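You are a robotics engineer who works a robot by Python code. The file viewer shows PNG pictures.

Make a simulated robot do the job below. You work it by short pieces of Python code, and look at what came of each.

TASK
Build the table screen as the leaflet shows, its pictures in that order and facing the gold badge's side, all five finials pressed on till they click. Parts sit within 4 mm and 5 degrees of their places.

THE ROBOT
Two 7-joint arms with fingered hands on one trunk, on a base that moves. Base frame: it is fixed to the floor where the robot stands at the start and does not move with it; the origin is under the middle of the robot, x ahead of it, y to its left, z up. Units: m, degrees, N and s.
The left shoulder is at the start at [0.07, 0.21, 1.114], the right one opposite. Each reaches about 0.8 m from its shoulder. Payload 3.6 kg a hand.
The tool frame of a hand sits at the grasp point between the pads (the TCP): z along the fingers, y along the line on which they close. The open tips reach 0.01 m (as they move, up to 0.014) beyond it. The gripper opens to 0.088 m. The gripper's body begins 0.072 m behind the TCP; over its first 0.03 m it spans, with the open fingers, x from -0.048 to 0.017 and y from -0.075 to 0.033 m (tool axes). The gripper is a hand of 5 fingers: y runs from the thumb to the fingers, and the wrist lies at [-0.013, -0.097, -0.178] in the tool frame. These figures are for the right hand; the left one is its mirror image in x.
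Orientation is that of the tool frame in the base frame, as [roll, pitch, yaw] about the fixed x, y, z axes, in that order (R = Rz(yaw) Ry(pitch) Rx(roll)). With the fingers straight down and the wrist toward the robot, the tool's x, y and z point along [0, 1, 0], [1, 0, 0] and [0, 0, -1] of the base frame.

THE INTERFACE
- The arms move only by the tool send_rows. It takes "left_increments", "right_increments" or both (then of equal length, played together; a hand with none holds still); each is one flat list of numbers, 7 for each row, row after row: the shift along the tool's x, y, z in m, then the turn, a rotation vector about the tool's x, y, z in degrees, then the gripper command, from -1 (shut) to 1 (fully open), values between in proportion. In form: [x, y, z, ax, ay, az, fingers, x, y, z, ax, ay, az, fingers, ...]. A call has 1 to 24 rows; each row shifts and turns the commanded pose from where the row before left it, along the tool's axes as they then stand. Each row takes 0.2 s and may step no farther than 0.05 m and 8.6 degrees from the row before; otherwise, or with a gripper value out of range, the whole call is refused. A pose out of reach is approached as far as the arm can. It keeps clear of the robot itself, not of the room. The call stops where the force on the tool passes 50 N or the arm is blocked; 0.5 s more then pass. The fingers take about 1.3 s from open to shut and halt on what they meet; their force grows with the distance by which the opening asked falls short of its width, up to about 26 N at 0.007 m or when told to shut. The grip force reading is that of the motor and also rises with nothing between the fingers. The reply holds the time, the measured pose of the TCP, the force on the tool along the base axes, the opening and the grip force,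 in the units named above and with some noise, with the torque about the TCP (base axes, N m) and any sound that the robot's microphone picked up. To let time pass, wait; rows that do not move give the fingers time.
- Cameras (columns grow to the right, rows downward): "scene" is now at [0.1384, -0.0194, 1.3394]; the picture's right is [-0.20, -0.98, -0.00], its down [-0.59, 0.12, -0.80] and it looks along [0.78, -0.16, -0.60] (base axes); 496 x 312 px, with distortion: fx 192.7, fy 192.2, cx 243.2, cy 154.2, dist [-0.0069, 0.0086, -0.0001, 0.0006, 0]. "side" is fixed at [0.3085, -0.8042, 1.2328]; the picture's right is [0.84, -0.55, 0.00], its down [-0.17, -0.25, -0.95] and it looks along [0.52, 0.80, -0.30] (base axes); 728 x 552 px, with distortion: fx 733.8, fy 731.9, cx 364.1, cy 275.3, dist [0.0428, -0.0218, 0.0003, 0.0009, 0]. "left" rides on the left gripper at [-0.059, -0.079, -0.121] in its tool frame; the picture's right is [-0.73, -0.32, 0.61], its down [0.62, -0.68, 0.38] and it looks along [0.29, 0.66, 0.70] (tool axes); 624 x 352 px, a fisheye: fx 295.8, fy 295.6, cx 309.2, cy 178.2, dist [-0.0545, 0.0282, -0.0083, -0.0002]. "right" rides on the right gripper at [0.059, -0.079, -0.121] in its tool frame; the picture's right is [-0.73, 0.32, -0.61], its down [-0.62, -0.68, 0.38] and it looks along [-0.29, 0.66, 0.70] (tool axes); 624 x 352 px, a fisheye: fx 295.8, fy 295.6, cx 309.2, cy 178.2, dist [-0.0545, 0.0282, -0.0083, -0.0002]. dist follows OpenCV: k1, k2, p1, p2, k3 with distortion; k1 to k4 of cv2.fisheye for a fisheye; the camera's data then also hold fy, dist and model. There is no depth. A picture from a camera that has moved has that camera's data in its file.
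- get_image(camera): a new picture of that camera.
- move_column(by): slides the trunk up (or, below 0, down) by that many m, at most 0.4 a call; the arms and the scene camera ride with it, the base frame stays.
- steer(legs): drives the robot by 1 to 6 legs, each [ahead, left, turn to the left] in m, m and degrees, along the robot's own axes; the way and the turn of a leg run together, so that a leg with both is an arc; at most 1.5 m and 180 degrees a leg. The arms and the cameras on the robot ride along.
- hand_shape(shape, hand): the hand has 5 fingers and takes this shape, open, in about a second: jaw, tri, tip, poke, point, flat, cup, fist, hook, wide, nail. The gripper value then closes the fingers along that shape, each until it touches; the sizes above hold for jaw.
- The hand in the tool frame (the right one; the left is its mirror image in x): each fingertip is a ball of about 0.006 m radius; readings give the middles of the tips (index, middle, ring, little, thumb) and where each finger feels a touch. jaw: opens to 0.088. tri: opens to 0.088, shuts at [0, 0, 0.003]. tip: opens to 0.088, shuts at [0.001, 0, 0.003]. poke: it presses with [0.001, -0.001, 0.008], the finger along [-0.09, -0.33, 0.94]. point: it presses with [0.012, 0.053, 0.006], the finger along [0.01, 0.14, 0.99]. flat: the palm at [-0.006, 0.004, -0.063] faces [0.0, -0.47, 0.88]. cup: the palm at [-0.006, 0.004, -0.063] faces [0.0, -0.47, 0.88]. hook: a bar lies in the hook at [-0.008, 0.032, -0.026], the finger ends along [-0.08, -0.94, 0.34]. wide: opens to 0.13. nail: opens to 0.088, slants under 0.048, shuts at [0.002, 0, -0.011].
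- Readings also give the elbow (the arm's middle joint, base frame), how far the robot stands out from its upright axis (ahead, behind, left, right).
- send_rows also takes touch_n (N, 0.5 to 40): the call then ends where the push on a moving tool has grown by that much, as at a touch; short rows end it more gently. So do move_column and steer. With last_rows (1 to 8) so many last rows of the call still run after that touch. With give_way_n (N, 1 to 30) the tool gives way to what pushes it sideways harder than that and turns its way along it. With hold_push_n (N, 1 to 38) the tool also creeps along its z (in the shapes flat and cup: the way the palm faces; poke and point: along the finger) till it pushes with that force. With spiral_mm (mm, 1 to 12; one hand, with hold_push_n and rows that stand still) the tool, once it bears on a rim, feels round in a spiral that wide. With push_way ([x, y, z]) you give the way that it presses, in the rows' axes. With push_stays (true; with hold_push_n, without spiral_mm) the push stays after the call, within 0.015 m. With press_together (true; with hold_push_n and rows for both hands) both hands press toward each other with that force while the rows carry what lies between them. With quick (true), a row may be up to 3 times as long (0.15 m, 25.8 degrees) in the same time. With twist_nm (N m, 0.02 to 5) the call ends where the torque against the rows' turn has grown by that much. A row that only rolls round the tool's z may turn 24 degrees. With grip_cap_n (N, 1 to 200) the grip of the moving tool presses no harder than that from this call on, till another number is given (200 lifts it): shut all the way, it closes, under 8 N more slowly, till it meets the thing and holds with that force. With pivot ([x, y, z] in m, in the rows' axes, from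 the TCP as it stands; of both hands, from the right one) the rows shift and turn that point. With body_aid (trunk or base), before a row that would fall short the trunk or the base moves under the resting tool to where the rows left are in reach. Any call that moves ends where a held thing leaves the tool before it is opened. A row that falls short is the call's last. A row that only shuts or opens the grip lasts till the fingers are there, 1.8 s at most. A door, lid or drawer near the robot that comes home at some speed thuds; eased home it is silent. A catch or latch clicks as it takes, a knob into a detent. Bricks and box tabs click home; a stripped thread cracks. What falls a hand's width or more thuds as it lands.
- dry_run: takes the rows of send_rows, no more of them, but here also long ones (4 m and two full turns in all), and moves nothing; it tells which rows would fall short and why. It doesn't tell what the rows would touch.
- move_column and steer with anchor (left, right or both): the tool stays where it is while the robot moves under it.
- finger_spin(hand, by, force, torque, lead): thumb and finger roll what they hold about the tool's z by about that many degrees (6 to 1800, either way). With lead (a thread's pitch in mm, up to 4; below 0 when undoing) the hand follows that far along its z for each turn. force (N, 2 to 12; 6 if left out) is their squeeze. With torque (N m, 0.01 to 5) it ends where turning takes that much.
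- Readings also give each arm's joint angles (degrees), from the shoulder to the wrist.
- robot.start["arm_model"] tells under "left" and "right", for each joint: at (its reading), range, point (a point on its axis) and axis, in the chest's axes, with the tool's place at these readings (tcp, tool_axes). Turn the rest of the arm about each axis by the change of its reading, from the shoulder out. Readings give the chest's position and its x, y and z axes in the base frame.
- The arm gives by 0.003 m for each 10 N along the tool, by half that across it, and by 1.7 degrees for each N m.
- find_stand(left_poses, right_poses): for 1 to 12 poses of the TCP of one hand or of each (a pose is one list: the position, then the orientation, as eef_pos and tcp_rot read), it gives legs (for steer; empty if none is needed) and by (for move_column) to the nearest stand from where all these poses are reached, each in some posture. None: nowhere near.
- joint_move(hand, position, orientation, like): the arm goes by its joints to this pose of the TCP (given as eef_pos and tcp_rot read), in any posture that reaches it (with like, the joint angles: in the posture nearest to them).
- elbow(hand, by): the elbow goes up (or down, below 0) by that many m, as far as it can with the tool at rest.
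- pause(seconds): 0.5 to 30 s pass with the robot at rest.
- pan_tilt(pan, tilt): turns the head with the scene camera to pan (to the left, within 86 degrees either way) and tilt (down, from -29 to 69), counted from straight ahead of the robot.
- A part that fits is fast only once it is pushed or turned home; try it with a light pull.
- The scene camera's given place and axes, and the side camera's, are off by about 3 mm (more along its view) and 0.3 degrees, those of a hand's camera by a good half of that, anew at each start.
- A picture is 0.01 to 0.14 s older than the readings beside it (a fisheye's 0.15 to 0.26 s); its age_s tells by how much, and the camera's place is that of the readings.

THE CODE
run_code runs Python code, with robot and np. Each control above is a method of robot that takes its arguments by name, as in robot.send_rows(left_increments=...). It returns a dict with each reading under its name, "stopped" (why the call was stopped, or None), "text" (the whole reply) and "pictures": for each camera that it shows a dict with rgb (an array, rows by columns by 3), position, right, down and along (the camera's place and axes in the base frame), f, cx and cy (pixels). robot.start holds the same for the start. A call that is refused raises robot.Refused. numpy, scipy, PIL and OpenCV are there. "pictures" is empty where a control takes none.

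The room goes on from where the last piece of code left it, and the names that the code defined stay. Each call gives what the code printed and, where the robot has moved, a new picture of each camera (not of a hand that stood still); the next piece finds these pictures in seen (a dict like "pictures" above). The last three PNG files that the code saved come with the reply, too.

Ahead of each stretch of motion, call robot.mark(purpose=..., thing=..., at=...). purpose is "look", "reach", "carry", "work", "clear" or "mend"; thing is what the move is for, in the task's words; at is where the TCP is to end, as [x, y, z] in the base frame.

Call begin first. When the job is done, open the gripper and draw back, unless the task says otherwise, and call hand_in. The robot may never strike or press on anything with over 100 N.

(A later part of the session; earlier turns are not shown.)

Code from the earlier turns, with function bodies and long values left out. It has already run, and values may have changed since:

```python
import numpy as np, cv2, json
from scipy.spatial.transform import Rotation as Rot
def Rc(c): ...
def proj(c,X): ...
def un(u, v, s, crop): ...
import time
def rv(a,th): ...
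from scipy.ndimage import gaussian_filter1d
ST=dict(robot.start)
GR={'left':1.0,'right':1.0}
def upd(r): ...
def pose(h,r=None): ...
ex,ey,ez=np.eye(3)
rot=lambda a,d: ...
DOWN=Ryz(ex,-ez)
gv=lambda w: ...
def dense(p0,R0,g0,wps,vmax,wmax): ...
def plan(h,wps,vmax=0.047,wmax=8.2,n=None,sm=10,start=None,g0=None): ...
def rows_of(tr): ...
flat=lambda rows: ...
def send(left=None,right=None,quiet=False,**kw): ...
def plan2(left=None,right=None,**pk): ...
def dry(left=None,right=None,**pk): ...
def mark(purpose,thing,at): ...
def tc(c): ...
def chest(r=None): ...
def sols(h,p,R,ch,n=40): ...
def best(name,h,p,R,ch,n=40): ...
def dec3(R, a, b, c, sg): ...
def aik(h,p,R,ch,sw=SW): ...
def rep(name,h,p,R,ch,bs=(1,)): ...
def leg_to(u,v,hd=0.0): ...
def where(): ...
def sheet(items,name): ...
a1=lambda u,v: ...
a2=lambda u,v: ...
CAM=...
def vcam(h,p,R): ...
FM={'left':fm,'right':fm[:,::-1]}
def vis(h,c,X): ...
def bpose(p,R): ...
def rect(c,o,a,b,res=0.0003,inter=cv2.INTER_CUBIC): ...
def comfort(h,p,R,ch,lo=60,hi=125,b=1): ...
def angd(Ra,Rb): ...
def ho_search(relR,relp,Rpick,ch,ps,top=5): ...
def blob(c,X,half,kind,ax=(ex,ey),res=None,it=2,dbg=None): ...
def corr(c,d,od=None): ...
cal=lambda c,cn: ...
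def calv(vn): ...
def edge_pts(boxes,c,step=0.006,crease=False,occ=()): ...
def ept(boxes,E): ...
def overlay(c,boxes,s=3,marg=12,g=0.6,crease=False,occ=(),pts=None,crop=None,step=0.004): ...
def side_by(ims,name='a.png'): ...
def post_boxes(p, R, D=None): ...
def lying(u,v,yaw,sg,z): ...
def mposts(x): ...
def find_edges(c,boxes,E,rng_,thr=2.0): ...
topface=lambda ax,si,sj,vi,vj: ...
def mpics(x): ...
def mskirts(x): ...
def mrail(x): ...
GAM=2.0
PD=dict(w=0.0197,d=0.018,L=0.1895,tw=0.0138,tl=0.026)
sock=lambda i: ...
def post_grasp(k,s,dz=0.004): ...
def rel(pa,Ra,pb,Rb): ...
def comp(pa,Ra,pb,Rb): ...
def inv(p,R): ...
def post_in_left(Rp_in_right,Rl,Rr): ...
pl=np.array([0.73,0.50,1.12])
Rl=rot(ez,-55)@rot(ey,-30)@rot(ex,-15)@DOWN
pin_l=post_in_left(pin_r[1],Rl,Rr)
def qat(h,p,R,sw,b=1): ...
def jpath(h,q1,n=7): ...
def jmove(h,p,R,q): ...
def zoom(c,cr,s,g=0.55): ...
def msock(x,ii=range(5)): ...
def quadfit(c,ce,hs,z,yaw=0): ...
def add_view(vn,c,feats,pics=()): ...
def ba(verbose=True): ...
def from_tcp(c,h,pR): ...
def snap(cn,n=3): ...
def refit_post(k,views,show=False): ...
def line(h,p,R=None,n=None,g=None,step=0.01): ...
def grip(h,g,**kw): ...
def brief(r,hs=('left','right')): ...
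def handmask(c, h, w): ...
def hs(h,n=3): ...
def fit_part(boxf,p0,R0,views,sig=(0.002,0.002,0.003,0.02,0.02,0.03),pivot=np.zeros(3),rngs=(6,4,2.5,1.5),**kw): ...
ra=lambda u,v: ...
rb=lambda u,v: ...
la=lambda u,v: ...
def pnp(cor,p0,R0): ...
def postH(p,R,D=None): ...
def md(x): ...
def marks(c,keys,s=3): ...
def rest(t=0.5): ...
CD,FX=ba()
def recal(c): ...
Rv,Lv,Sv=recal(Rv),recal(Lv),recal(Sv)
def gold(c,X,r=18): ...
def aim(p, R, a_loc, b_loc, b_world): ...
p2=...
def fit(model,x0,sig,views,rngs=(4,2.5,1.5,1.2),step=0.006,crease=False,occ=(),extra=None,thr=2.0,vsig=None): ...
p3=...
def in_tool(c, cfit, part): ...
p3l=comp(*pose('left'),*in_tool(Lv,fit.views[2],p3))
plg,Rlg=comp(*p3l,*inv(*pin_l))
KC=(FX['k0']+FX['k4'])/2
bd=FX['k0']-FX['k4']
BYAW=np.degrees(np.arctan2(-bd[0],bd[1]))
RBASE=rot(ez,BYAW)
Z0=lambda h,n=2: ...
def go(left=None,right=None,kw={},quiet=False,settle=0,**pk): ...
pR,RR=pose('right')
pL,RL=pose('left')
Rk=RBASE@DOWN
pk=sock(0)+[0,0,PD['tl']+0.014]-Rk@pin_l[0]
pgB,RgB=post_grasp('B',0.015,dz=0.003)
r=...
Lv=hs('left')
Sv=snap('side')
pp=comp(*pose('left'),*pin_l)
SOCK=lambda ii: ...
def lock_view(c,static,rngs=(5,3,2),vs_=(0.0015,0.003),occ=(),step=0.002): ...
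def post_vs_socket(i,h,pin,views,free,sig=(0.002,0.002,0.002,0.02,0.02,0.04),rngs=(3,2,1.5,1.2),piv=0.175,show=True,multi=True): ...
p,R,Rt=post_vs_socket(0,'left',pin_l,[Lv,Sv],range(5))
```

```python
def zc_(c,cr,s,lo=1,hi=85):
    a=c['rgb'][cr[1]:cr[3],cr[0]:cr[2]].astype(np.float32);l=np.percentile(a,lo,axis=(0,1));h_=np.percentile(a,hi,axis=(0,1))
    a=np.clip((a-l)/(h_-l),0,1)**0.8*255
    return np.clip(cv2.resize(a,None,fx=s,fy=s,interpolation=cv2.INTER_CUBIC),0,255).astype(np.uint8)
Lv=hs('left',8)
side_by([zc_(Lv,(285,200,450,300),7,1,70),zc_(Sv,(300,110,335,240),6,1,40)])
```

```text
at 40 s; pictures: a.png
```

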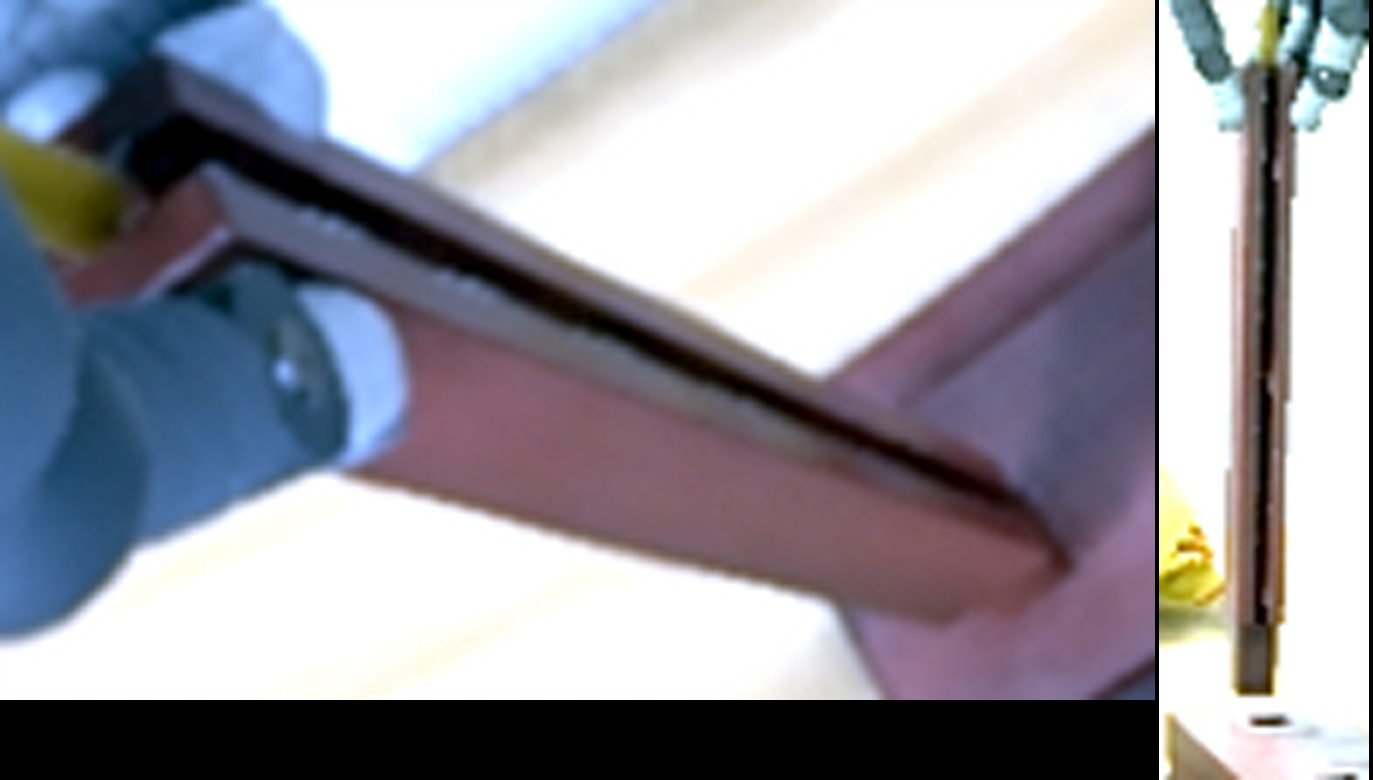

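```python
w,d,L,t,tl,g=[PD[k] for k in ('w','d','L','tw','tl','g')]
Lk=lock_view(Lv,SOCK([1,2,3,4]));print(fit.dv*1000,fit.info)
Sk=lock_view(Sv,SOCK(range(5)),vs_=(0.001,0.0005));print(fit.dv*1000,fit.info)
la=lambda u,v:un(u,v,7,(285,200));sa=lambda u,v:un(u-1159,v,6,(300,110))
cor=[(Lk,la(160,55),(w/2,d/2,L)),(Lk,la(180,112),(w/2,g/2,L)),(Lk,la(205,170),(w/2,-g/2,L)),(Lk,la(232,232),(w/2,-d/2,L)),(Lk,la(950,622),(-w/2,-d/2,0)),(Lk,la(1072,567),(t/2,-t/2,-tl)),(Sk,sa(1274,695),(t/2,t/2,-tl)),(Sk,sa(1284,626),(w/2,d/2,0))]
pq=pnp(cor,p,R);pin=in_tool(Lv,Lk,pq);print(pin)
def thumbmask(c,h):
    m=np.zeros((352,624),np.uint8);cv2.circle(m,(309,178),305,1,-1)
    poly=np.array([(0,150),(90,175),(200,115),(240,118),(296,160),(296,235),(320,236),(345,243),(347,266),(300,292),(270,300),(225,275),(190,310),(160,352),(0,352)])
    if h=='right':poly=np.c_[623-poly[:,0],poly[:,1]]
    cv2.fillPoly(m,[poly],0);return m
Lv['mask']=thumbmask(Lv,'left')
p,R,Rt=post_vs_socket(0,'left',pin,[Lv,Sv],range(5),rngs=(2,1.5,1.2),multi=False)
```

```text
[[-1.2736 -0.7213  2.2425  1.8513 -3.1223  0.9987]] [(84, 0.05)]
[[-0.1515  0.5646  0.0594 -0.1485  0.0009  0.0396]] [(140, 0.13)]
pnp [-0.7 -0.6 -0.  -0.4  0.2  0.3  0.3  0.6 -0.6  0.8  0.9  0.   0.7  0.5  0.6 -0. ]
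(array([-0.0006, -0.0074,  0.178 ]), array([[-0.9993,  0.0169,  0.0339],
       [ 0.0184,  0.9988,  0.0457],
       [-0.0331,  0.0463, -0.9984]]))
tenon end - socket mm [-6.43 -1.89 10.92] sd [0.33 0.33 0.36] tilt deg [-1.58  2.77 -0.84] [(363, 0.13), (432, 0.13)] score 613
 in tool [ 0.0001 -0.0075  0.1779]
at 40 s; pictures: a.png
```

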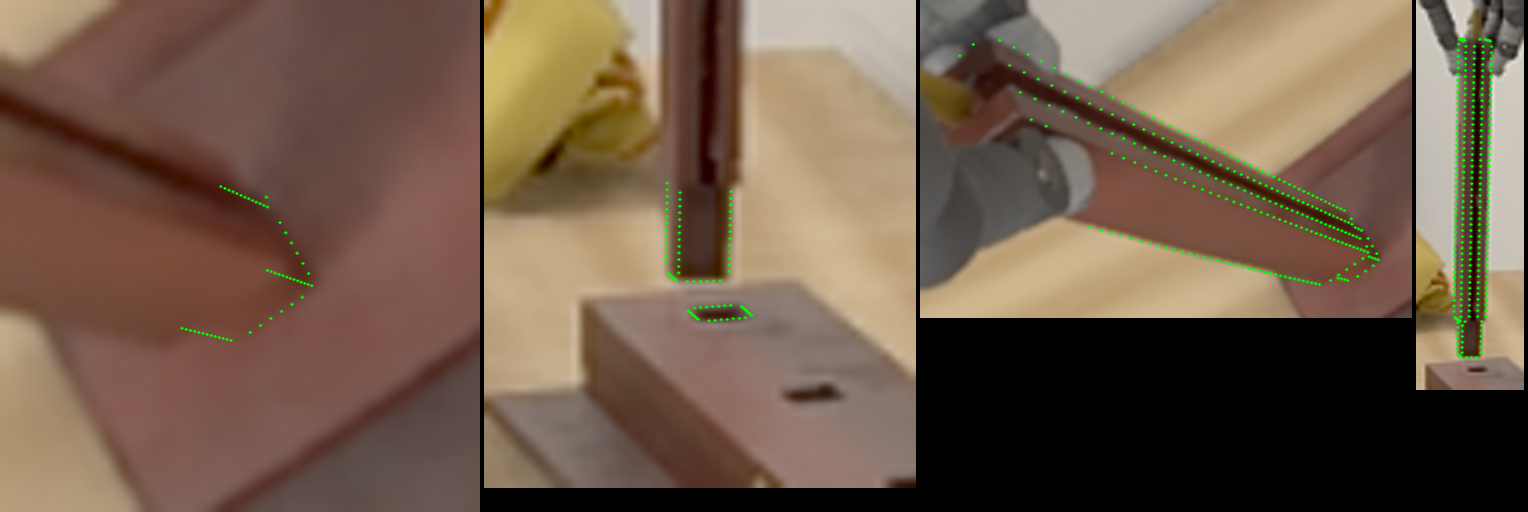

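```python
def rel_rows(h,p,R,p1,R1,n=3,tcp=None):
    # rows that take a held part from pose (p,R) to (p1,R1), the part's point p on a straight line
    pt,Rt_=tcp or pose(h);inh=rel(p,R,pt,Rt_);r=Rot.from_matrix(R1@R.T).as_rotvec()
    ts=(1-np.cos(np.linspace(0,np.pi,n+1)))/2
    return rows_of([(*comp(p+(p1-p)*t,Rot.from_rotvec(r*t).as_matrix()@R,*inh),GR[h]) for t in ts])
def tipof(p,R): return p-R[:,2]*PD['tl']
def post_vs_socket(i,h,pin,views,free,sig=(0.002,0.002,0.002,0.02,0.02,0.04),rngs=(2,1.5,1.2),piv=0.175,show=True,starts=((0,0,0,0,0,0),)):
    p0,R0=comp(*pose(h),*pin);st=SOCK(free)
    vv=[lock_view(c,st,vs_=(0.0015,0.003) if c['name']!='side' else (0.001,0.0005),occ=postH(p0,R0)) for c in views]
    own=[j for j,c in enumerate(views) if c['name']==h][0]
    c=vv[own];p0,R0=comp(c['position'],Rc(c),*rel(*CAM[h],*pin));pv=np.array([0,0,piv])
    def P_(x):
        R=R0@Rot.from_rotvec(x[3:]).as_matrix();return p0+R0@(x[:3]+pv)-R@pv,R
    best=None
    for s0 in starts:
        x=fit(lambda x:postH(*P_(x))+st,s0,sig,vv,rngs=rngs,step=0.003,vsig=[(0.0015,0.003) if c['name']!='side' else (0.0007,0.0005) for c in vv])
        if best is None or fit.score>best[0]:best=(fit.score,x,fit.views,fit.info,fit.cov)
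    sc,x,fv,info,cov=best;p,R=P_(x);tip=lambda x:RBASE.T@(tipof(*P_(x))-sock(i))
    J=np.stack([(tip(x+1e-5*e)-tip(x))/1e-5 for e in np.eye(6)],1)
    Rt=RBASE@np.round(RBASE.T@R);pn=in_tool(views[own],fv[own],(p,R))
    print('tenon-socket mm',(tip(x)*1000).round(2),'sd',(np.sqrt(np.diag(J@cov@J.T))*1000).round(2),'tilt',Rot.from_matrix(RBASE.T@R@Rt.T@RBASE).as_rotvec(degrees=True).round(2),info,'score %.0f'%sc,'moved in hand',((pn[0]-pin[0])*1000).round(1),'%.1f'%angd(pn[1],pin[1]))
    if show:side_by([overlay(c,postH(p,R)[-2:-1]+SOCK([i]),6,marg=16,step=0.002) for c in fv]+[overlay(c,postH(p,R),2) for c in fv])
    return p,R,Rt,pn
def align(h,i,p,R,Rt,pn,dz,n=3,off=(0,0)):
    return rel_rows(h,tipof(p,R),R,sock(i)+RBASE@[off[0],off[1],dz],Rt,n,tcp=comp(p,R,*inv(*pn)))
p,R,Rt,pin=post_vs_socket(0,'left',pin,[Lv,Sv],range(5),show=False)
r=send(left=align('left',0,p,R,Rt,pin,0.003,4)+Z0('left',3))
Lv=hs('left',4);Lv['mask']=thumbmask(Lv,'left');Sv=snap('side',4)
p,R,Rt,pin=post_vs_socket(0,'left',pin,[Lv,Sv],range(1,5))
```

```text
tenon-socket mm [-6.43 -1.89 10.92] sd [0.33 0.33 0.36] tilt [-1.58  2.77 -0.84] [(363, 0.13), (432, 0.13)] score 613 moved in hand [ 0.7 -0.1 -0.2] 1.7
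t=42.6 stop=None
 l p=[0.8481 0.7893 1.062 ] y=[0.997 0.056 0.049] z=[ 0.048  0.024 -0.999] F=[-0.5  0.2  0.2] w=0.0098 gf=26 xx--x el=[0.47 0.89 1.28] q=103 63 -111 90 70 -47 40
 {'left_mean force': [0.03, 0.03, 0.23]}
tenon-socket mm [ 0.77 -1.39  1.81] sd [0.39 0.38 0.4 ] tilt [-0.19 -0.37  0.63] [(359, 0.12), (423, 0.18)] score 590 moved in hand [ 0.4  0.5 -0. ] 1.0
at 43 s; pictures: scene, left, side, a.png
```

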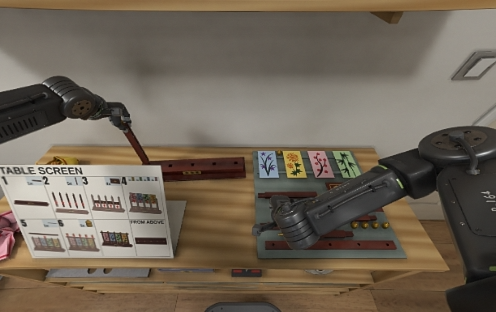

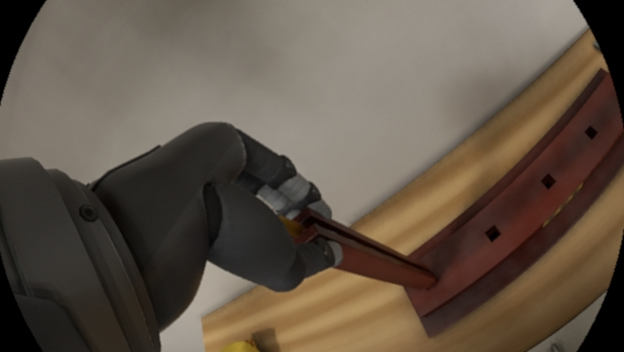

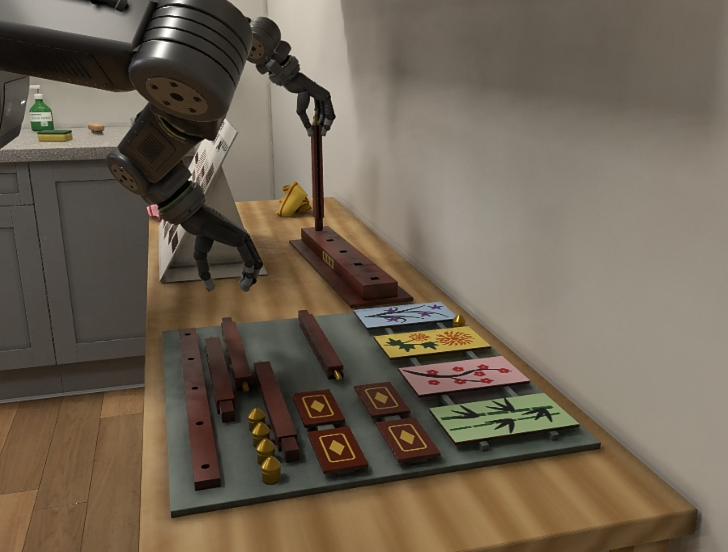

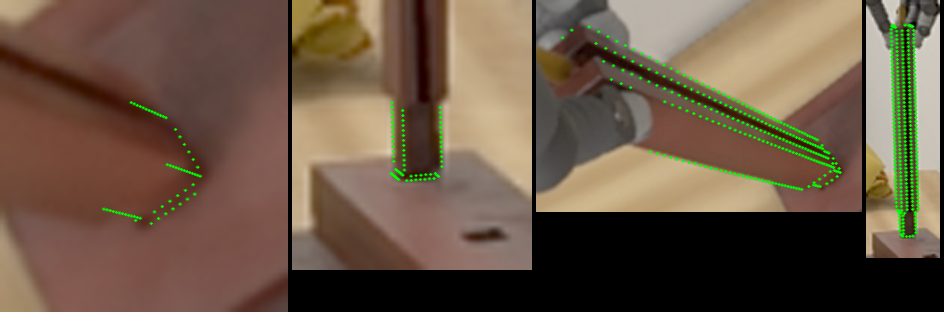

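```python
def wrows(h,ds,R=None,g=None):
    R=pose(h)[1] if R is None else R
    return [[*map(float,R.T@np.array(d_,float)),0,0,0,GR[h] if g is None else g] for d_ in ds]
mark('work','post',sock(0)+[0,0,0.177])
z0=pose('left')[0][2]
rows=align('left',0,p,R,Rt,pin,0.0018,1)+Z0('left',1)+wrows('left',[[0,0,-0.0015]]*3+[[0,0,-0.003]]*3)
r=send(left=rows,touch_n=3);print(pose('left')[0][2]-z0, r['text'][:300])
```

```text
t=44.5 stop=stopped in row 7 (left hand): the force on the tool changed by as much as was asked; the commanded pose now lies on the row's line, as far along as the tool got
 l p=[0.8485 0.7898 1.0589] y=[0.998 0.049 0.04 ] z=[ 0.039  0.032 -0.999] F=[-0.5  0.   1.7] w=0.0090 gf=26 xx--x el=[0.47 0.89 1.28] q=102 63 -111 90 70 -48 39
 {'stopped in row 7 (left hand)': "the force on the tool changed by as much as was asked; the commanded pose now lies on the row's line, as far along as the tool got"}
-0.0031000000000001027 clock: 44.5
left_eef_pos: [1.0459, 0.4999, 1.0589]
left_tcp_rot: [177.7, -1.7, 75.5]
left_wrist_force: [-0.5, 0.2, 1.7]
left_torque: [-0.01, -0.03, 0.01]
left_gripper_width: 0.009
left_finger_force: 25.8
left_shape: jaw
left_fingertips: [[-0.0052, 0.0115, 0.0031], [0.0075, 0.0109, 0.0023], [0.0229,
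at 44 s; pictures: scene, side
```

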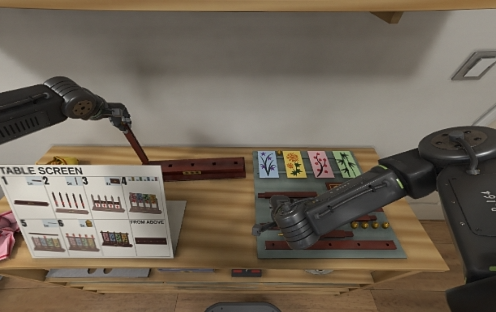

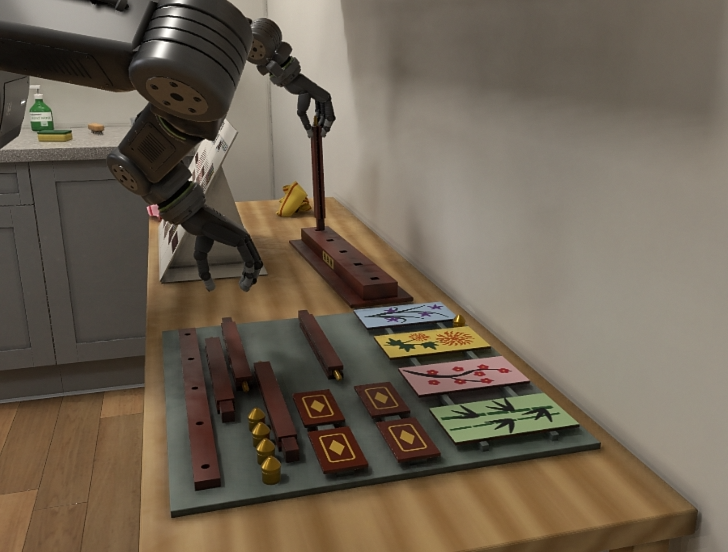

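```python
def lviews(n=4):
    a=hs('left',n);a['mask']=thumbmask(a,'left');return [a,snap('side',n)]
Lv,Sv=lviews(6)
p,R,Rt,pin=post_vs_socket(0,'left',pin,[Lv,Sv],range(1,5),show=False)
Sk=fit.views[1];Lk=fit.views[0]
side_by([zc_(Lv,(405,255,455,305),10,1,95),zc_(Sv,(305,210,335,245),14,1,60),overlay(Sk,SOCK([0]),14,crop=(305,210,335,245),step=0.002)])
```

```text
tenon-socket mm [ 1.3  -1.43 -0.31] sd [0.44 0.45 0.41] tilt [-0.5  -0.39  5.49] [(335, 0.16), (386, 0.33)] score 450 moved in hand [-1.2  2.2  0. ] 5.5
at 44 s; pictures: a.png
```

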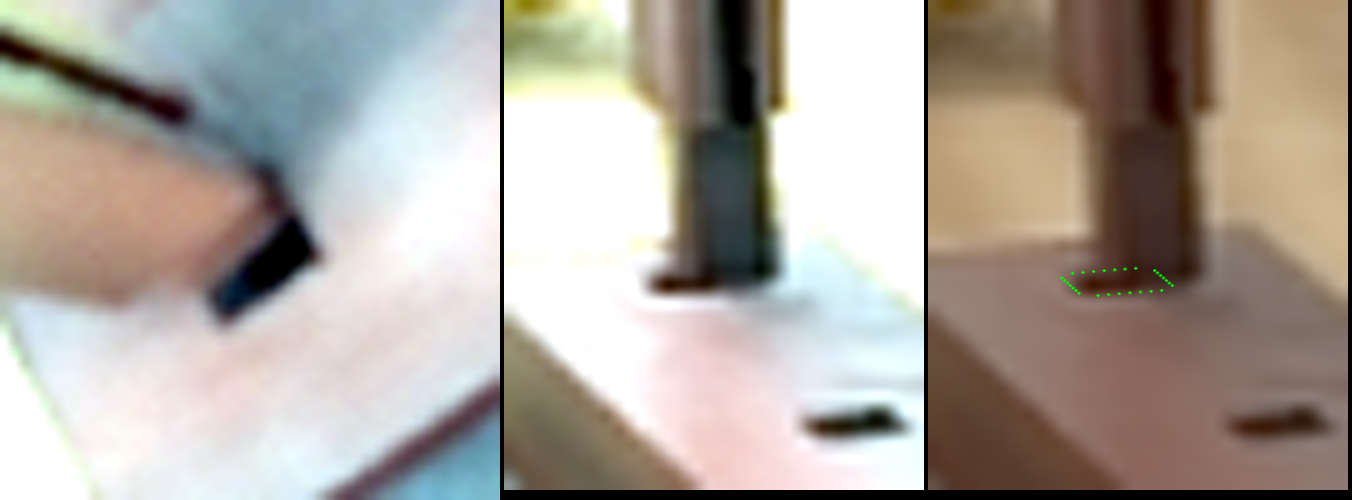

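```python
pin_before=(np.array([0.0005,-0.0070,0.1779]),in_tool(Lv,Lk,pq)[1])
pin0=(pin[0],Rk.T@RBASE@np.round(RBASE.T@R));pin0=(np.array([0.0005,-0.007,0.178]),rot(ex,2.5)@rot(ey,-0.5)@np.round(pin[1]))
print(pin0)
ST5=[(0,0,0,a,b,0) for a in (0,.012,.024,-.012) for b in (0,.012,-.012)]
t=time.time();p,R,Rt,pin=post_vs_socket(0,'left',pin0,[Lv,Sv],range(1,5),rngs=(3,2,1.5,1.2),starts=ST5);print(time.time()-t,pin)
print(ST['left_fingertips'],ST['left_touch'])
```

```text
(array([ 0.0005, -0.007 ,  0.178 ]), array([[-1.    ,  0.    ,  0.0087],
       [ 0.0004,  0.999 ,  0.0436],
       [-0.0087,  0.0436, -0.999 ]]))
tenon-socket mm [ 4.17 -2.65  0.35] sd [0.48 0.54 0.42] tilt [ 0.25 -1.8   6.66] [(273, 0.18), (415, 0.15)] score 502 moved in hand [-2.7  4.6 -1.1] 7.1
2.937278985977173 (array([-0.0022, -0.0024,  0.1769]), array([[-0.9925,  0.1199,  0.0253],
       [ 0.1203,  0.9927,  0.0129],
       [-0.0236,  0.0158, -0.9996]]))
[[-0.0052, 0.0115, 0.0031], [0.0075, 0.0109, 0.0023], [0.0229, 0.005, 0.0011], [0.0363, 0.0072, -0.01], [-0.001, -0.0132, 0.0023]] [[-0.0052, 0.009, 0.0026], [0.0081, 0.0082, 0.0028], None, None, [-0.0018, -0.0092, 0.0022]]
at 44 s; pictures: a.png
```

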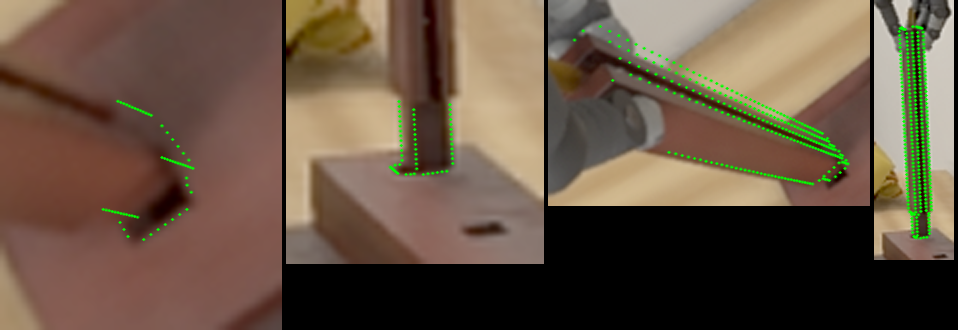

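```python
def edge_pts(boxes,c,step=0.006,crease=False,occ=()):
    out=[];o=c['position']
    for bi,b in enumerate(boxes):
        ce,R,hs_=b[:3];q=R.T@(o-ce)
        for ax in range(3):
            i,j=(ax+1)%3,(ax+2)%3
            for si in (-1,1):
                for sj in (-1,1):
                    vi=si*q[i]>hs_[i];vj=sj*q[j]>hs_[j];dk=np.zeros(3)
                    k=b[3](ax,si,sj,vi,vj) if len(b)>3 and b[3] is not None else ((vi!=vj) or (crease and vi and vj))
                    if isinstance(k,str):      # 'in': the box is darker than what lies beyond; 'out': lighter
                        dk[i]=-si;dk[j]=-sj
                        if hs_[i]<2e-4:dk[i]=0
                        if hs_[j]<2e-4:dk[j]=0
                        if k=='out':dk=-dk
                    elif isinstance(k,tuple):dk=np.array(k,float)
                    elif not k:continue
                    n=max(1,int(2*hs_[ax]/step))
                    for t in (np.arange(n)+.5)/n*2-1:
                        l=np.zeros(3);l[ax]=t*(1-min(0.5,0.0015/hs_[ax]));l[i]=si;l[j]=sj;out.append((bi,ax,*l,*dk))
    E=np.array(out).reshape(-1,8)
    if not len(E):return E
    X=ept(boxes,E)[0];ok=np.ones(len(E),bool)
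    for bi,b in enumerate(list(boxes)+list(occ)):
        ce,R,hs_=b[:3]
        if min(hs_)<2e-4:continue
        hs_=np.array(hs_)+0.0004;a=(X-ce)@R;d=(o-X)@R
        with np.errstate(all='ignore'):
            t1=(-hs_-a)/d;t2=(hs_-a)/d
        tn=np.minimum(t1,t2).max(1);tf=np.maximum(t1,t2).min(1)
        ok&=~((tf>np.maximum(tn,0))&(tn<1)&(E[:,0]!=bi))
    uv=proj(c,X);H_,W_=c['rgb'].shape[:2]
    ok&=(uv[:,0]>4)&(uv[:,0]<W_-5)&(uv[:,1]>4)&(uv[:,1]<H_-5)
    m=c.get('mask',FM.get(c.get('name')))
    if m is not None:
        ui=np.clip(np.round(uv).astype(int),0,[W_-1,H_-1]);ok&=m[ui[:,1],ui[:,0]]>0
    return E[ok]
def ept(boxes,E):
    bi=E[:,0].astype(int);C_=np.array([b[0] for b in boxes])[bi];R=np.array([b[1] for b in boxes])[bi];H_=np.array([b[2] for b in boxes])[bi]
    return C_+np.einsum('nij,nj->ni',R,H_*E[:,2:5]),R[np.arange(len(E)),:,E[:,1].astype(int)],np.einsum('nij,nj->ni',R,E[:,5:8])
def find_edges(c,boxes,E,rng_,thr=2.0):
    X,D,K=ept(boxes,E);uv=proj(c,X);t=proj(c,X+D*0.001)-uv;ln=np.linalg.norm(t,axis=1)[:,None];t/=ln;n=np.c_[-t[:,1],t[:,0]]
    pol=np.sign(np.round(((proj(c,X+K*0.001)-uv)*n).sum(1),6))
    s=np.arange(-rng_-1.5,rng_+1.51,0.25);a=np.linspace(-1.2,1.2,5)
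    G=uv[:,None,None]+s[None,:,None,None]*n[:,None,None]+a[None,None,:,None]*t[:,None,None]*np.minimum(ln,1.5)[:,None,None]
    if 'lin' not in c:c['lin']=((c['rgb']/255.)**GAM).astype(np.float32)
    Gx=G[...,0].reshape(len(E),-1).astype(np.float32);Gy=G[...,1].reshape(len(E),-1).astype(np.float32)
    pr=cv2.remap(c['lin'],Gx,Gy,cv2.INTER_CUBIC).reshape(len(E),len(s),len(a),3).mean(2)
    m=np.maximum(pr.mean((1,2)),1e-3);sc=255/GAM*m**(1/GAM-1);gr=gaussian_filter1d(pr,2.0,axis=1,order=1)
    g=np.linalg.norm(gr,axis=2)*4*sc[:,None]
    pk=(g[:,1:-1]>=g[:,:-2])&(g[:,1:-1]>g[:,2:])&(abs(s[1:-1])<=rng_)&((gr.sum(2)*pol[:,None])[:,1:-1]<=0)
    k=(np.minimum(g[:,1:-1],25)*pk*np.exp(-(s[1:-1]/rng_)**2*0.7)).argmax(1)+1;r_=np.arange(len(E))
    y0,y1,y2=g[r_,k-1],g[r_,k],g[r_,k+1];off=s[k]+0.25*np.clip(0.5*(y0-y2)/(y0-2*y1+y2-1e-9),-1,1)
    ok=pk.any(1)&(y1>thr)
    return E[ok],(uv+n*off[:,None])[ok],n[ok],np.clip(y1[ok]/12,0.3,1)
def postH(p,R,D=None):
    D=D or PD;f=(D['d']-D['g'])/2;c=p+R[:,2]*D['L']/2
    def sel(sg):
        def s(ax,si,sj,vi,vj):
            if ax==2:
                if sj==sg:return 'in' if vi!=vj else bool(vi)
                return (0,-sg,0) if vi else False
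            if ax==0: return bool(si==sg and (vi or vj))
            return bool(vi or vj)
        return s
    def ten(ax,si,sj,vi,vj):
        if (ax==0 and sj==1) or (ax==1 and si==1):return False
        return bool(vi or vj)
    return [(c+R[:,1]*sg*(D['d']-f)/2,R,np.array([D['w'],f,D['L']])/2,sel(sg)) for sg in (1,-1)]+[(p-R[:,2]*D['tl']/2,R,np.array([D['tw'],D['tw'],D['tl']])/2,ten),(c,R,np.array([D['w']-2*D['gd'],D['g'],D['L']])/2,lambda *a:False)]
darktop=lambda *a:'in' if topface(*a) else False
def msock(x,ii=range(5)):
    R=rv(ez,x[3]);return [(np.array(x[:3])+R[:,1]*0.088*(2-i)-[0,0,0.0001],R,np.array([x[4]/2,x[5]/2,0.0001]),darktop) for i in ii]
ST5=[(dx,0,dz,a,0,0) for a in (0,.024) for dx in (0,0.002,-0.002) for dz in (0,0.002)]
t=time.time();p,R,Rt,pin=post_vs_socket(0,'left',pin0,[Lv,Sv],range(0,5),rngs=(5,3,2,1.5,1.2),starts=ST5);print(time.time()-t,pin)
```

```text
tenon-socket mm [ 5.44  1.53 -0.53] sd [0.3  0.3  0.39] tilt [ 0.53 -1.9   5.76] [(358, 0.12), (424, 0.14)] score 620 moved in hand [1.3 5.8 0.4] 6.3
4.9188079833984375 (array([ 0.0018, -0.0012,  0.1784]), array([[-0.9943,  0.1042,  0.0221],
       [ 0.1045,  0.9945,  0.0095],
       [-0.021 ,  0.0118, -0.9997]]))
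at 44 s; pictures: a.png
```

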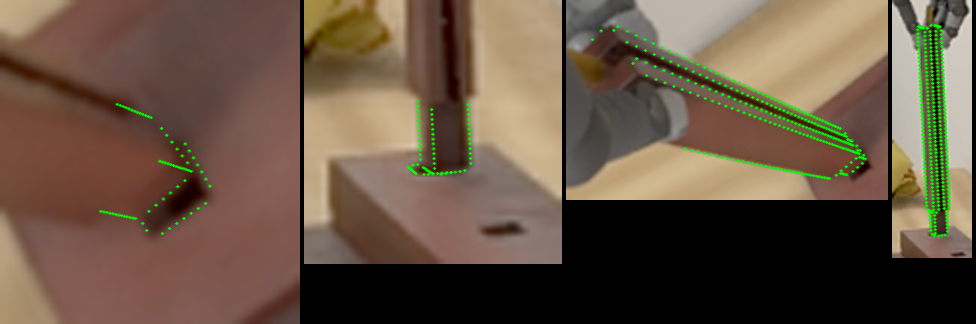

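```python
mark('mend','post',sock(0)+[0,0,0.206])
p[2]+=0.003
r=send(left=wrows('left',[[0,0,0.003]])+align('left',0,p,R,Rt,pin,0.0025,3)+Z0('left',3))
Lv,Sv=lviews()
ST1=[(0,0,0,0,0,0)]
p,R,Rt,pin=post_vs_socket(0,'left',pin,[Lv,Sv],range(0,5),rngs=(3,2,1.5,1.2),starts=ST1);print(ST['left_fingertips'])
```

```text
t=46.0 stop=None
 l p=[0.8479 0.7901 1.0616] y=[ 0.999 -0.051  0.005] z=[ 0.006  0.017 -1.   ] F=[-1.1  0.4  0.1] w=0.0090 gf=27 xx--x el=[0.47 0.88 1.28] q=102 63 -110 86 79 -47 26
 {'left_mean force': [-0.1, 0.05, 0.03]}
tenon-socket mm [-1.89  1.14  3.48] sd [0.43 0.38 0.42] tilt [ 0.46 -0.59  3.07] [(241, 0.14), (293, 0.32)] score 343 moved in hand [ 0.8 -0.7 -2.5] 3.3
[[-0.0067, 0.0111, 0.0029], [0.0081, 0.0131, 0.0028], [0.0229, 0.005, 0.0011], [0.0363, 0.0072, -0.01], [0.0015, -0.0132, 0.0017]]
at 46 s; pictures: scene, left, side, a.png
```

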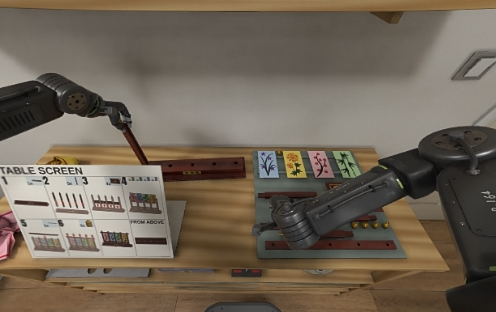

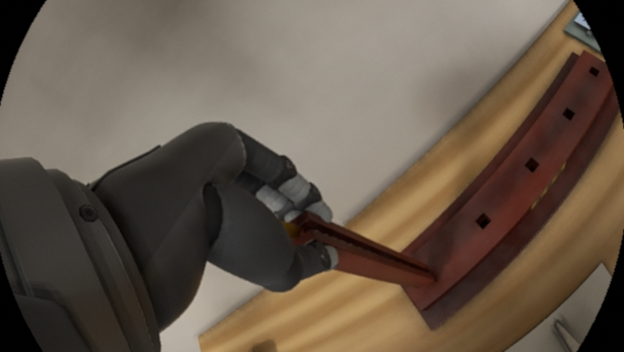

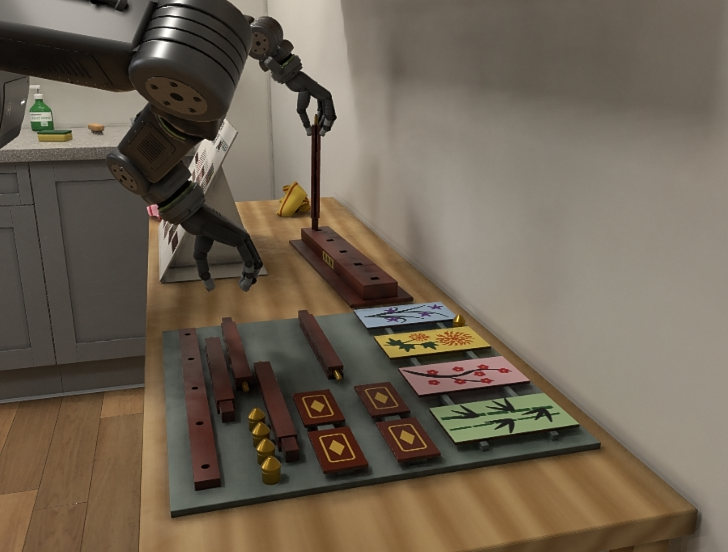

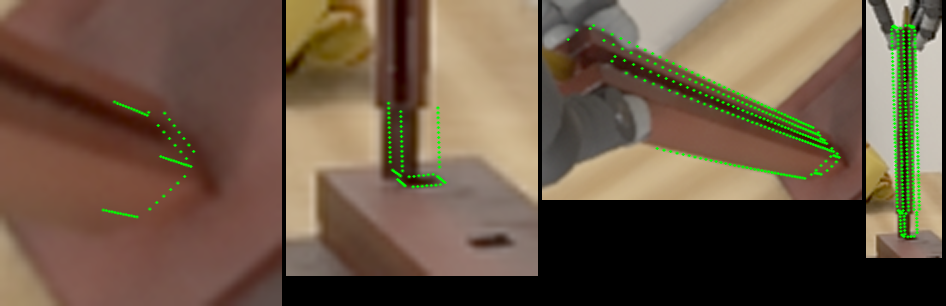

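```python
ST5=[(0,0,0,a,b,c_) for a in (0,.02,-.02) for b in (0,) for c_ in (0,-0.07,0.07)]
p,R,Rt,pin=post_vs_socket(0,'left',pin0,[Lv,Sv],range(0,5),rngs=(5,3,2,1.5,1.2),starts=ST5,sig=(0.002,0.002,0.002,0.02,0.02,0.07));print(pin)
```

```text
tenon-socket mm [-8.01 -1.41  2.9 ] sd [0.35 0.34 0.48] tilt [ -1.     1.91 -13.93] [(368, 0.12), (439, 0.18)] score 605 moved in hand [-0.4  0.7 -0.5] 8.2
(array([ 0.0001, -0.0063,  0.1775]), array([[-0.9895, -0.1396,  0.0385],
       [-0.138 ,  0.9896,  0.0404],
       [-0.0437,  0.0346, -0.9984]]))
at 46 s; pictures: a.png
```

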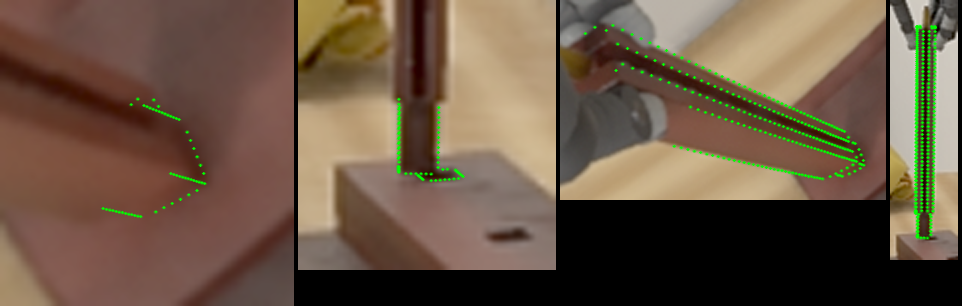

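```python
def tipsum(h):
    t=np.array(ST[h+'_fingertips'])*1000;print('%.1f'%ST['clock'],'idx',t[0],'mid',t[1],'th',t[4],'w %.1f gf %.1f'%(ST[h+'_gripper_width']*1000,ST[h+'_finger_force']))
for i in range(4):
    rest(0.5);tipsum('left')
```

```text
46.5 idx [-6.7 11.1  2.9] mid [ 8.1 12.2  2.8] th [  0.3 -13.5   2.4] w 9.2 gf 25.6
47.0 idx [-6.7 11.1  2.9] mid [ 8.1 12.2  2.8] th [  0.3 -13.5   2.4] w 9.3 gf 26.4
47.5 idx [-6.7 11.1  2.9] mid [ 8.1 12.2  2.8] th [ -1.5 -13.2   2.2] w 9.1 gf 26.3
48.0 idx [-6.7 11.1  2.9] mid [ 8.1 12.2  2.8] th [ -1.4 -13.2   2.5] w 8.6 gf 26.1
at 48 s; pictures: scene, side
```

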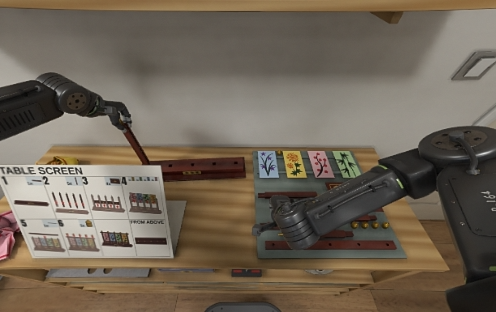

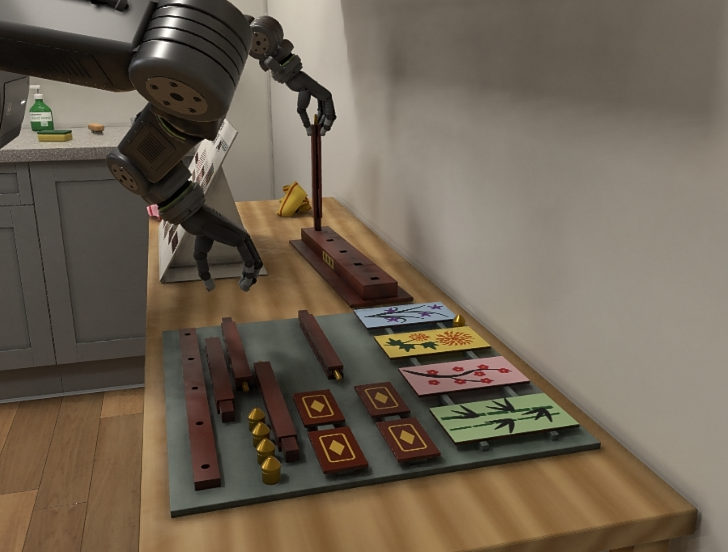

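```python
r=send(left=Z0('left',2),grip_cap_n=10);tipsum('left')
def track(n=4):
    global pin
    for i in range(n):
        rest(0.5);tipsum('left');Lv,Sv=lviews(2)
        p,R,Rt,pin=post_vs_socket(0,'left',pin0,[Lv,Sv],range(0,5),rngs=(5,3,2,1.5),starts=[(0,0,0,a,0,c_) for a,c_ in ((0,0),(.025,0.1),(-.02,-0.1))],sig=(0.002,0.002,0.002,0.02,0.02,0.07),show=False)
    return p,R,Rt
p,R,Rt=track(3)
```

```text
t=49.0 stop=None
 l p=[0.8488 0.7911 1.0614] y=[ 0.999 -0.051  0.005] z=[ 0.006  0.017 -1.   ] F=[ 0.3 -0.2  0.9] w=0.0102 gf=11 xx--x el=[0.47 0.88 1.28] q=102 63 -110 86 79 -47 26
 {'left_mean force': [-0.14, 0.12, -0.11]}
49.0 idx [-5.2 11.3  2.6] mid [ 9.1 10.3  3.3] th [ -2.  -14.5   3.1] w 10.2 gf 10.8
49.5 idx [-3.6 11.3  3. ] mid [ 8.8 11.   3.1] th [ -0.9 -15.    3.3] w 11.1 gf 10.5
tenon-socket mm [ 1.19 -0.63  3.79] sd [0.33 0.32 0.44] tilt [-0.41 -0.97 -2.99] [(340, 0.14), (407, 0.16)] score 535 moved in hand [ 0.9  8.2 -0.8] 4.4
50.0 idx [-3.6 11.3  3. ] mid [ 8.8 11.   3.1] th [ -0.9 -15.    3.3] w 11.1 gf 10.2
tenon-socket mm [1.35 0.79 4.49] sd [0.31 0.32 0.45] tilt [ 0.02 -1.1  -4.56] [(305, 0.15), (418, 0.18)] score 505 moved in hand [ 2.2  8.  -1.6] 3.5
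50.5 idx [-3.6 11.3  3. ] mid [ 8.8 11.   3.1] th [ -0.9 -15.    3.3] w 11.1 gf 10.0
tenon-socket mm [1.56 2.45 4.75] sd [0.31 0.32 0.49] tilt [ 1.17 -1.31 -4.22] [(301, 0.43), (415, 0.17)] score 444 moved in hand [ 3.3  7.8 -2.4] 3.8
at 50 s; pictures: scene, side
```

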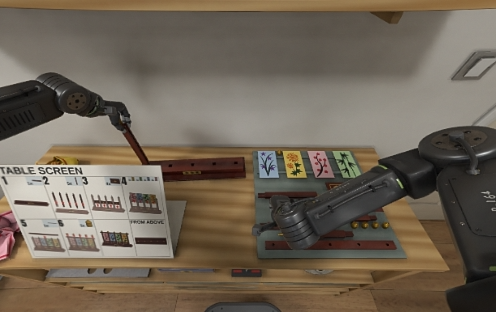

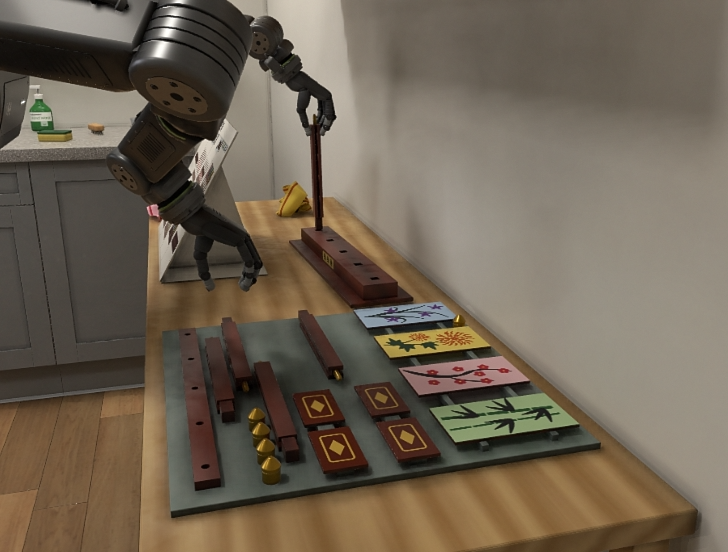

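```python
A1=lviews(4);rest(1.0);tipsum('left');A2=lviews(4)
ST6=[(0,0,dz,0,b,c_) for dz in (0,0.002) for b in (0,0.015) for c_ in (0,0.05)]
for A_ in (A1,A2): p,R,Rt,pn=post_vs_socket(0,'left',pin,A_,range(0,5),rngs=(4,3,2,1.5),starts=ST6,sig=(0.002,0.002,0.002,0.02,0.02,0.07),show=False)
side_by([zc_(A1[0],(285,200,450,300),4,1,70),zc_(A2[0],(285,200,450,300),4,1,70)])
side_by([overlay(c,postH(p,R)+SOCK([0]),s) for c,s in zip(fit.views,(5,3))],'b.png')
```

```text
51.5 idx [-4.6  9.8  3.1] mid [10.3 11.7  3.1] th [ -0.2 -14.5   2.7] w 11.0 gf 10.0
tenon-socket mm [1.42 0.74 4.41] sd [0.31 0.3  0.43] tilt [-0.07 -1.16 -4.05] [(381, 0.11), (414, 0.18)] score 588 moved in hand [-1.2  0.4  1.3] 1.4
tenon-socket mm [1.11 0.59 4.7 ] sd [0.32 0.31 0.43] tilt [-0.12 -1.07 -4.44] [(381, 0.13), (416, 0.19)] score 573 moved in hand [-1.4  0.1  1.2] 1.5
at 51 s; pictures: scene, side, a.png, b.png
```

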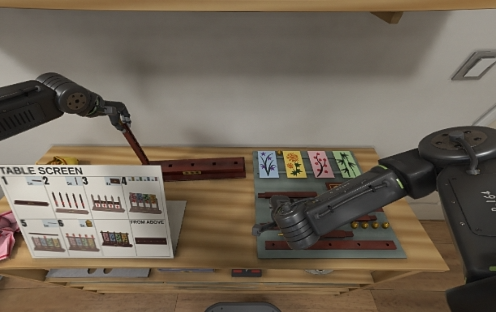

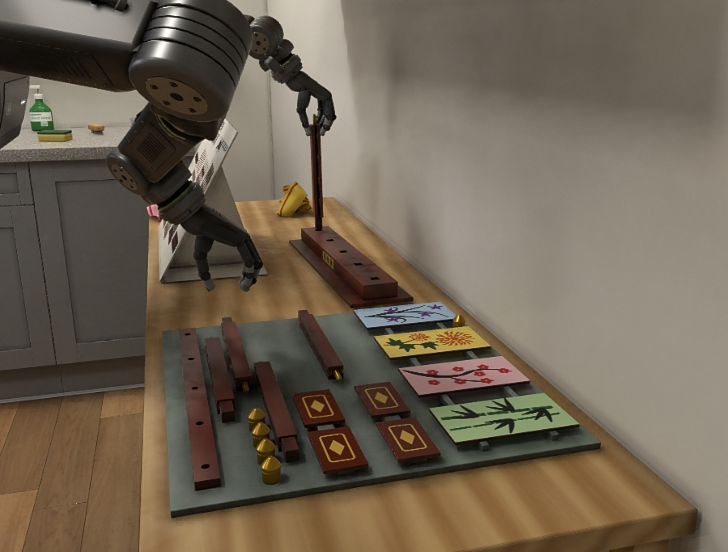

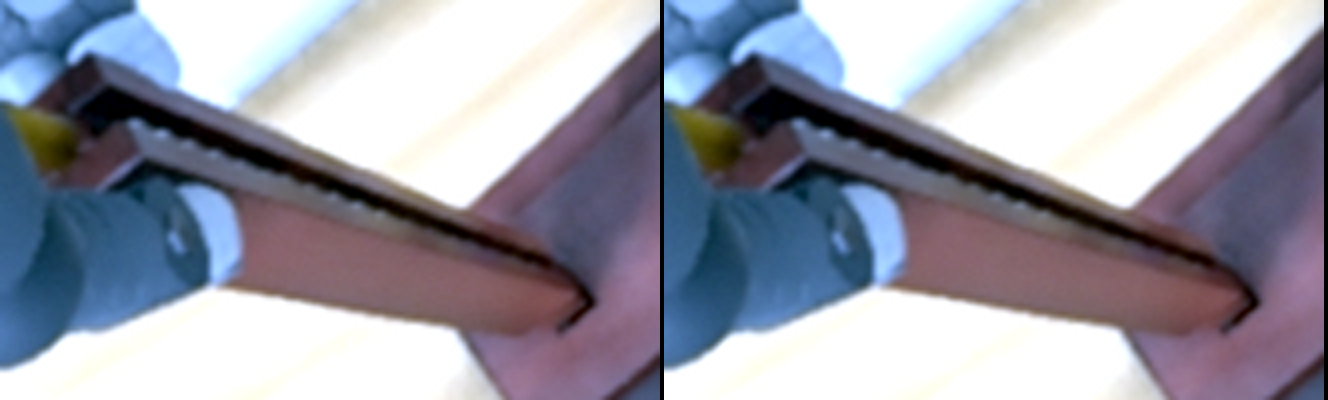

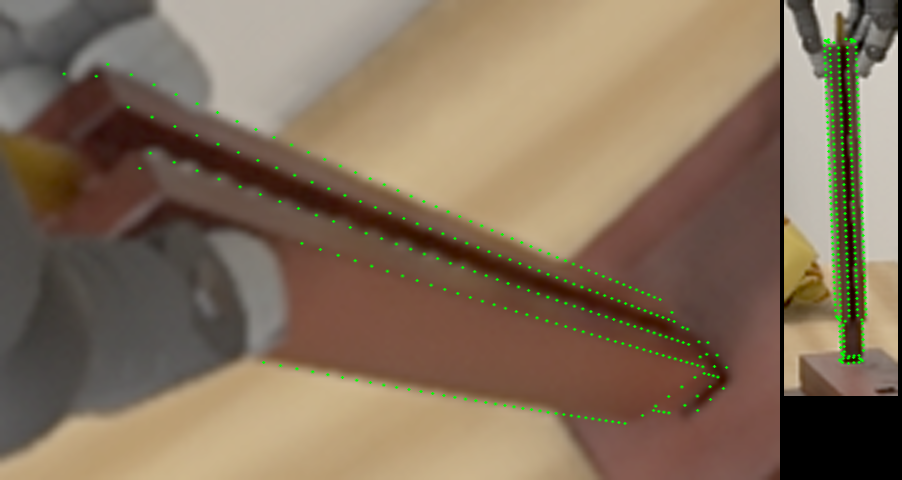

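```python
pin=pn
def part_rows(h,p,R,tcp,wps):
    # wps: (point, R, rows); the part's point p runs on straight lines
    inh=rel(p,R,*tcp);tr=[(*tcp,GR[h])]
    for p1,R1,n in wps:
        r=Rot.from_matrix(R1@R.T).as_rotvec()
        for t in np.arange(1,n+1)/n: tr.append((*comp(p+(p1-p)*t,Rot.from_rotvec(r*t).as_matrix()@R,*inh),GR[h]))
        p,R=p1,R1
    return rows_of(tr)
def dip(h,i,p,R,Rt,pn,su=1,sv=1,th=4.0):
    lean=lambda a:RBASE@rot([-sv,su,0],a*np.hypot(su,sv))@RBASE.T@Rt if a else Rt
    at=lambda o,z:sock(i)+RBASE@np.array([su*o,sv*o,z])/1000
    w=[(at(-1.5,3.5),lean(th),3),(at(-1.5,-1),lean(th),3),(at(2,-2.8),lean(th),4),(at(1.5,-7),lean(th/2),3),(at(0,-12),lean(0),3)]
    return part_rows(h,tipof(p,R),R,comp(p,R,*inv(*pn)),w)
mark('work','post',sock(0)+[0,0,0.177])
r=send(left=dip('left',0,p,R,Rt,pin)+Z0('left',2),touch_n=3.5);tipsum('left')
A_=lviews();p,R,Rt,pn=post_vs_socket(0,'left',pin,A_,range(1,5),rngs=(4,3,2,1.5),starts=ST6,sig=(0.002,0.002,0.002,0.02,0.02,0.07))
```

```text
t=54.0 stop=stopped in row 9 (left hand): the force on the tool changed by as much as was asked; the commanded pose now lies on the row's line, as far along as the tool got
 l p=[0.8651 0.8038 1.0578] y=[ 0.996  0.021 -0.082] z=[-0.08  -0.059 -0.995] F=[-0.1  0.7  3.4] w=0.0110 gf=10 xx--x el=[0.49 0.87 1.28] q=99 58 -107 74 90 -50 20
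 {'stopped in row 9 (left hand)': "the force on the tool changed by as much as was asked; the commanded pose now lies on the row's line, as far along as the tool got"}
54.0 idx [-4.6  9.8  3.1] mid [10.3 11.7  3.1] th [  1.1 -14.6   3.3] w 11.0 gf 10.4
tenon-socket mm [-2.63 -7.99  0.65] sd [0.32 0.33 0.36] tilt [-6.39  4.59 -4.24] [(371, 0.13), (399, 0.19)] score 565 moved in hand [-5.7 -2.4  0.9] 4.7
at 54 s; pictures: scene, left, side, a.png
```

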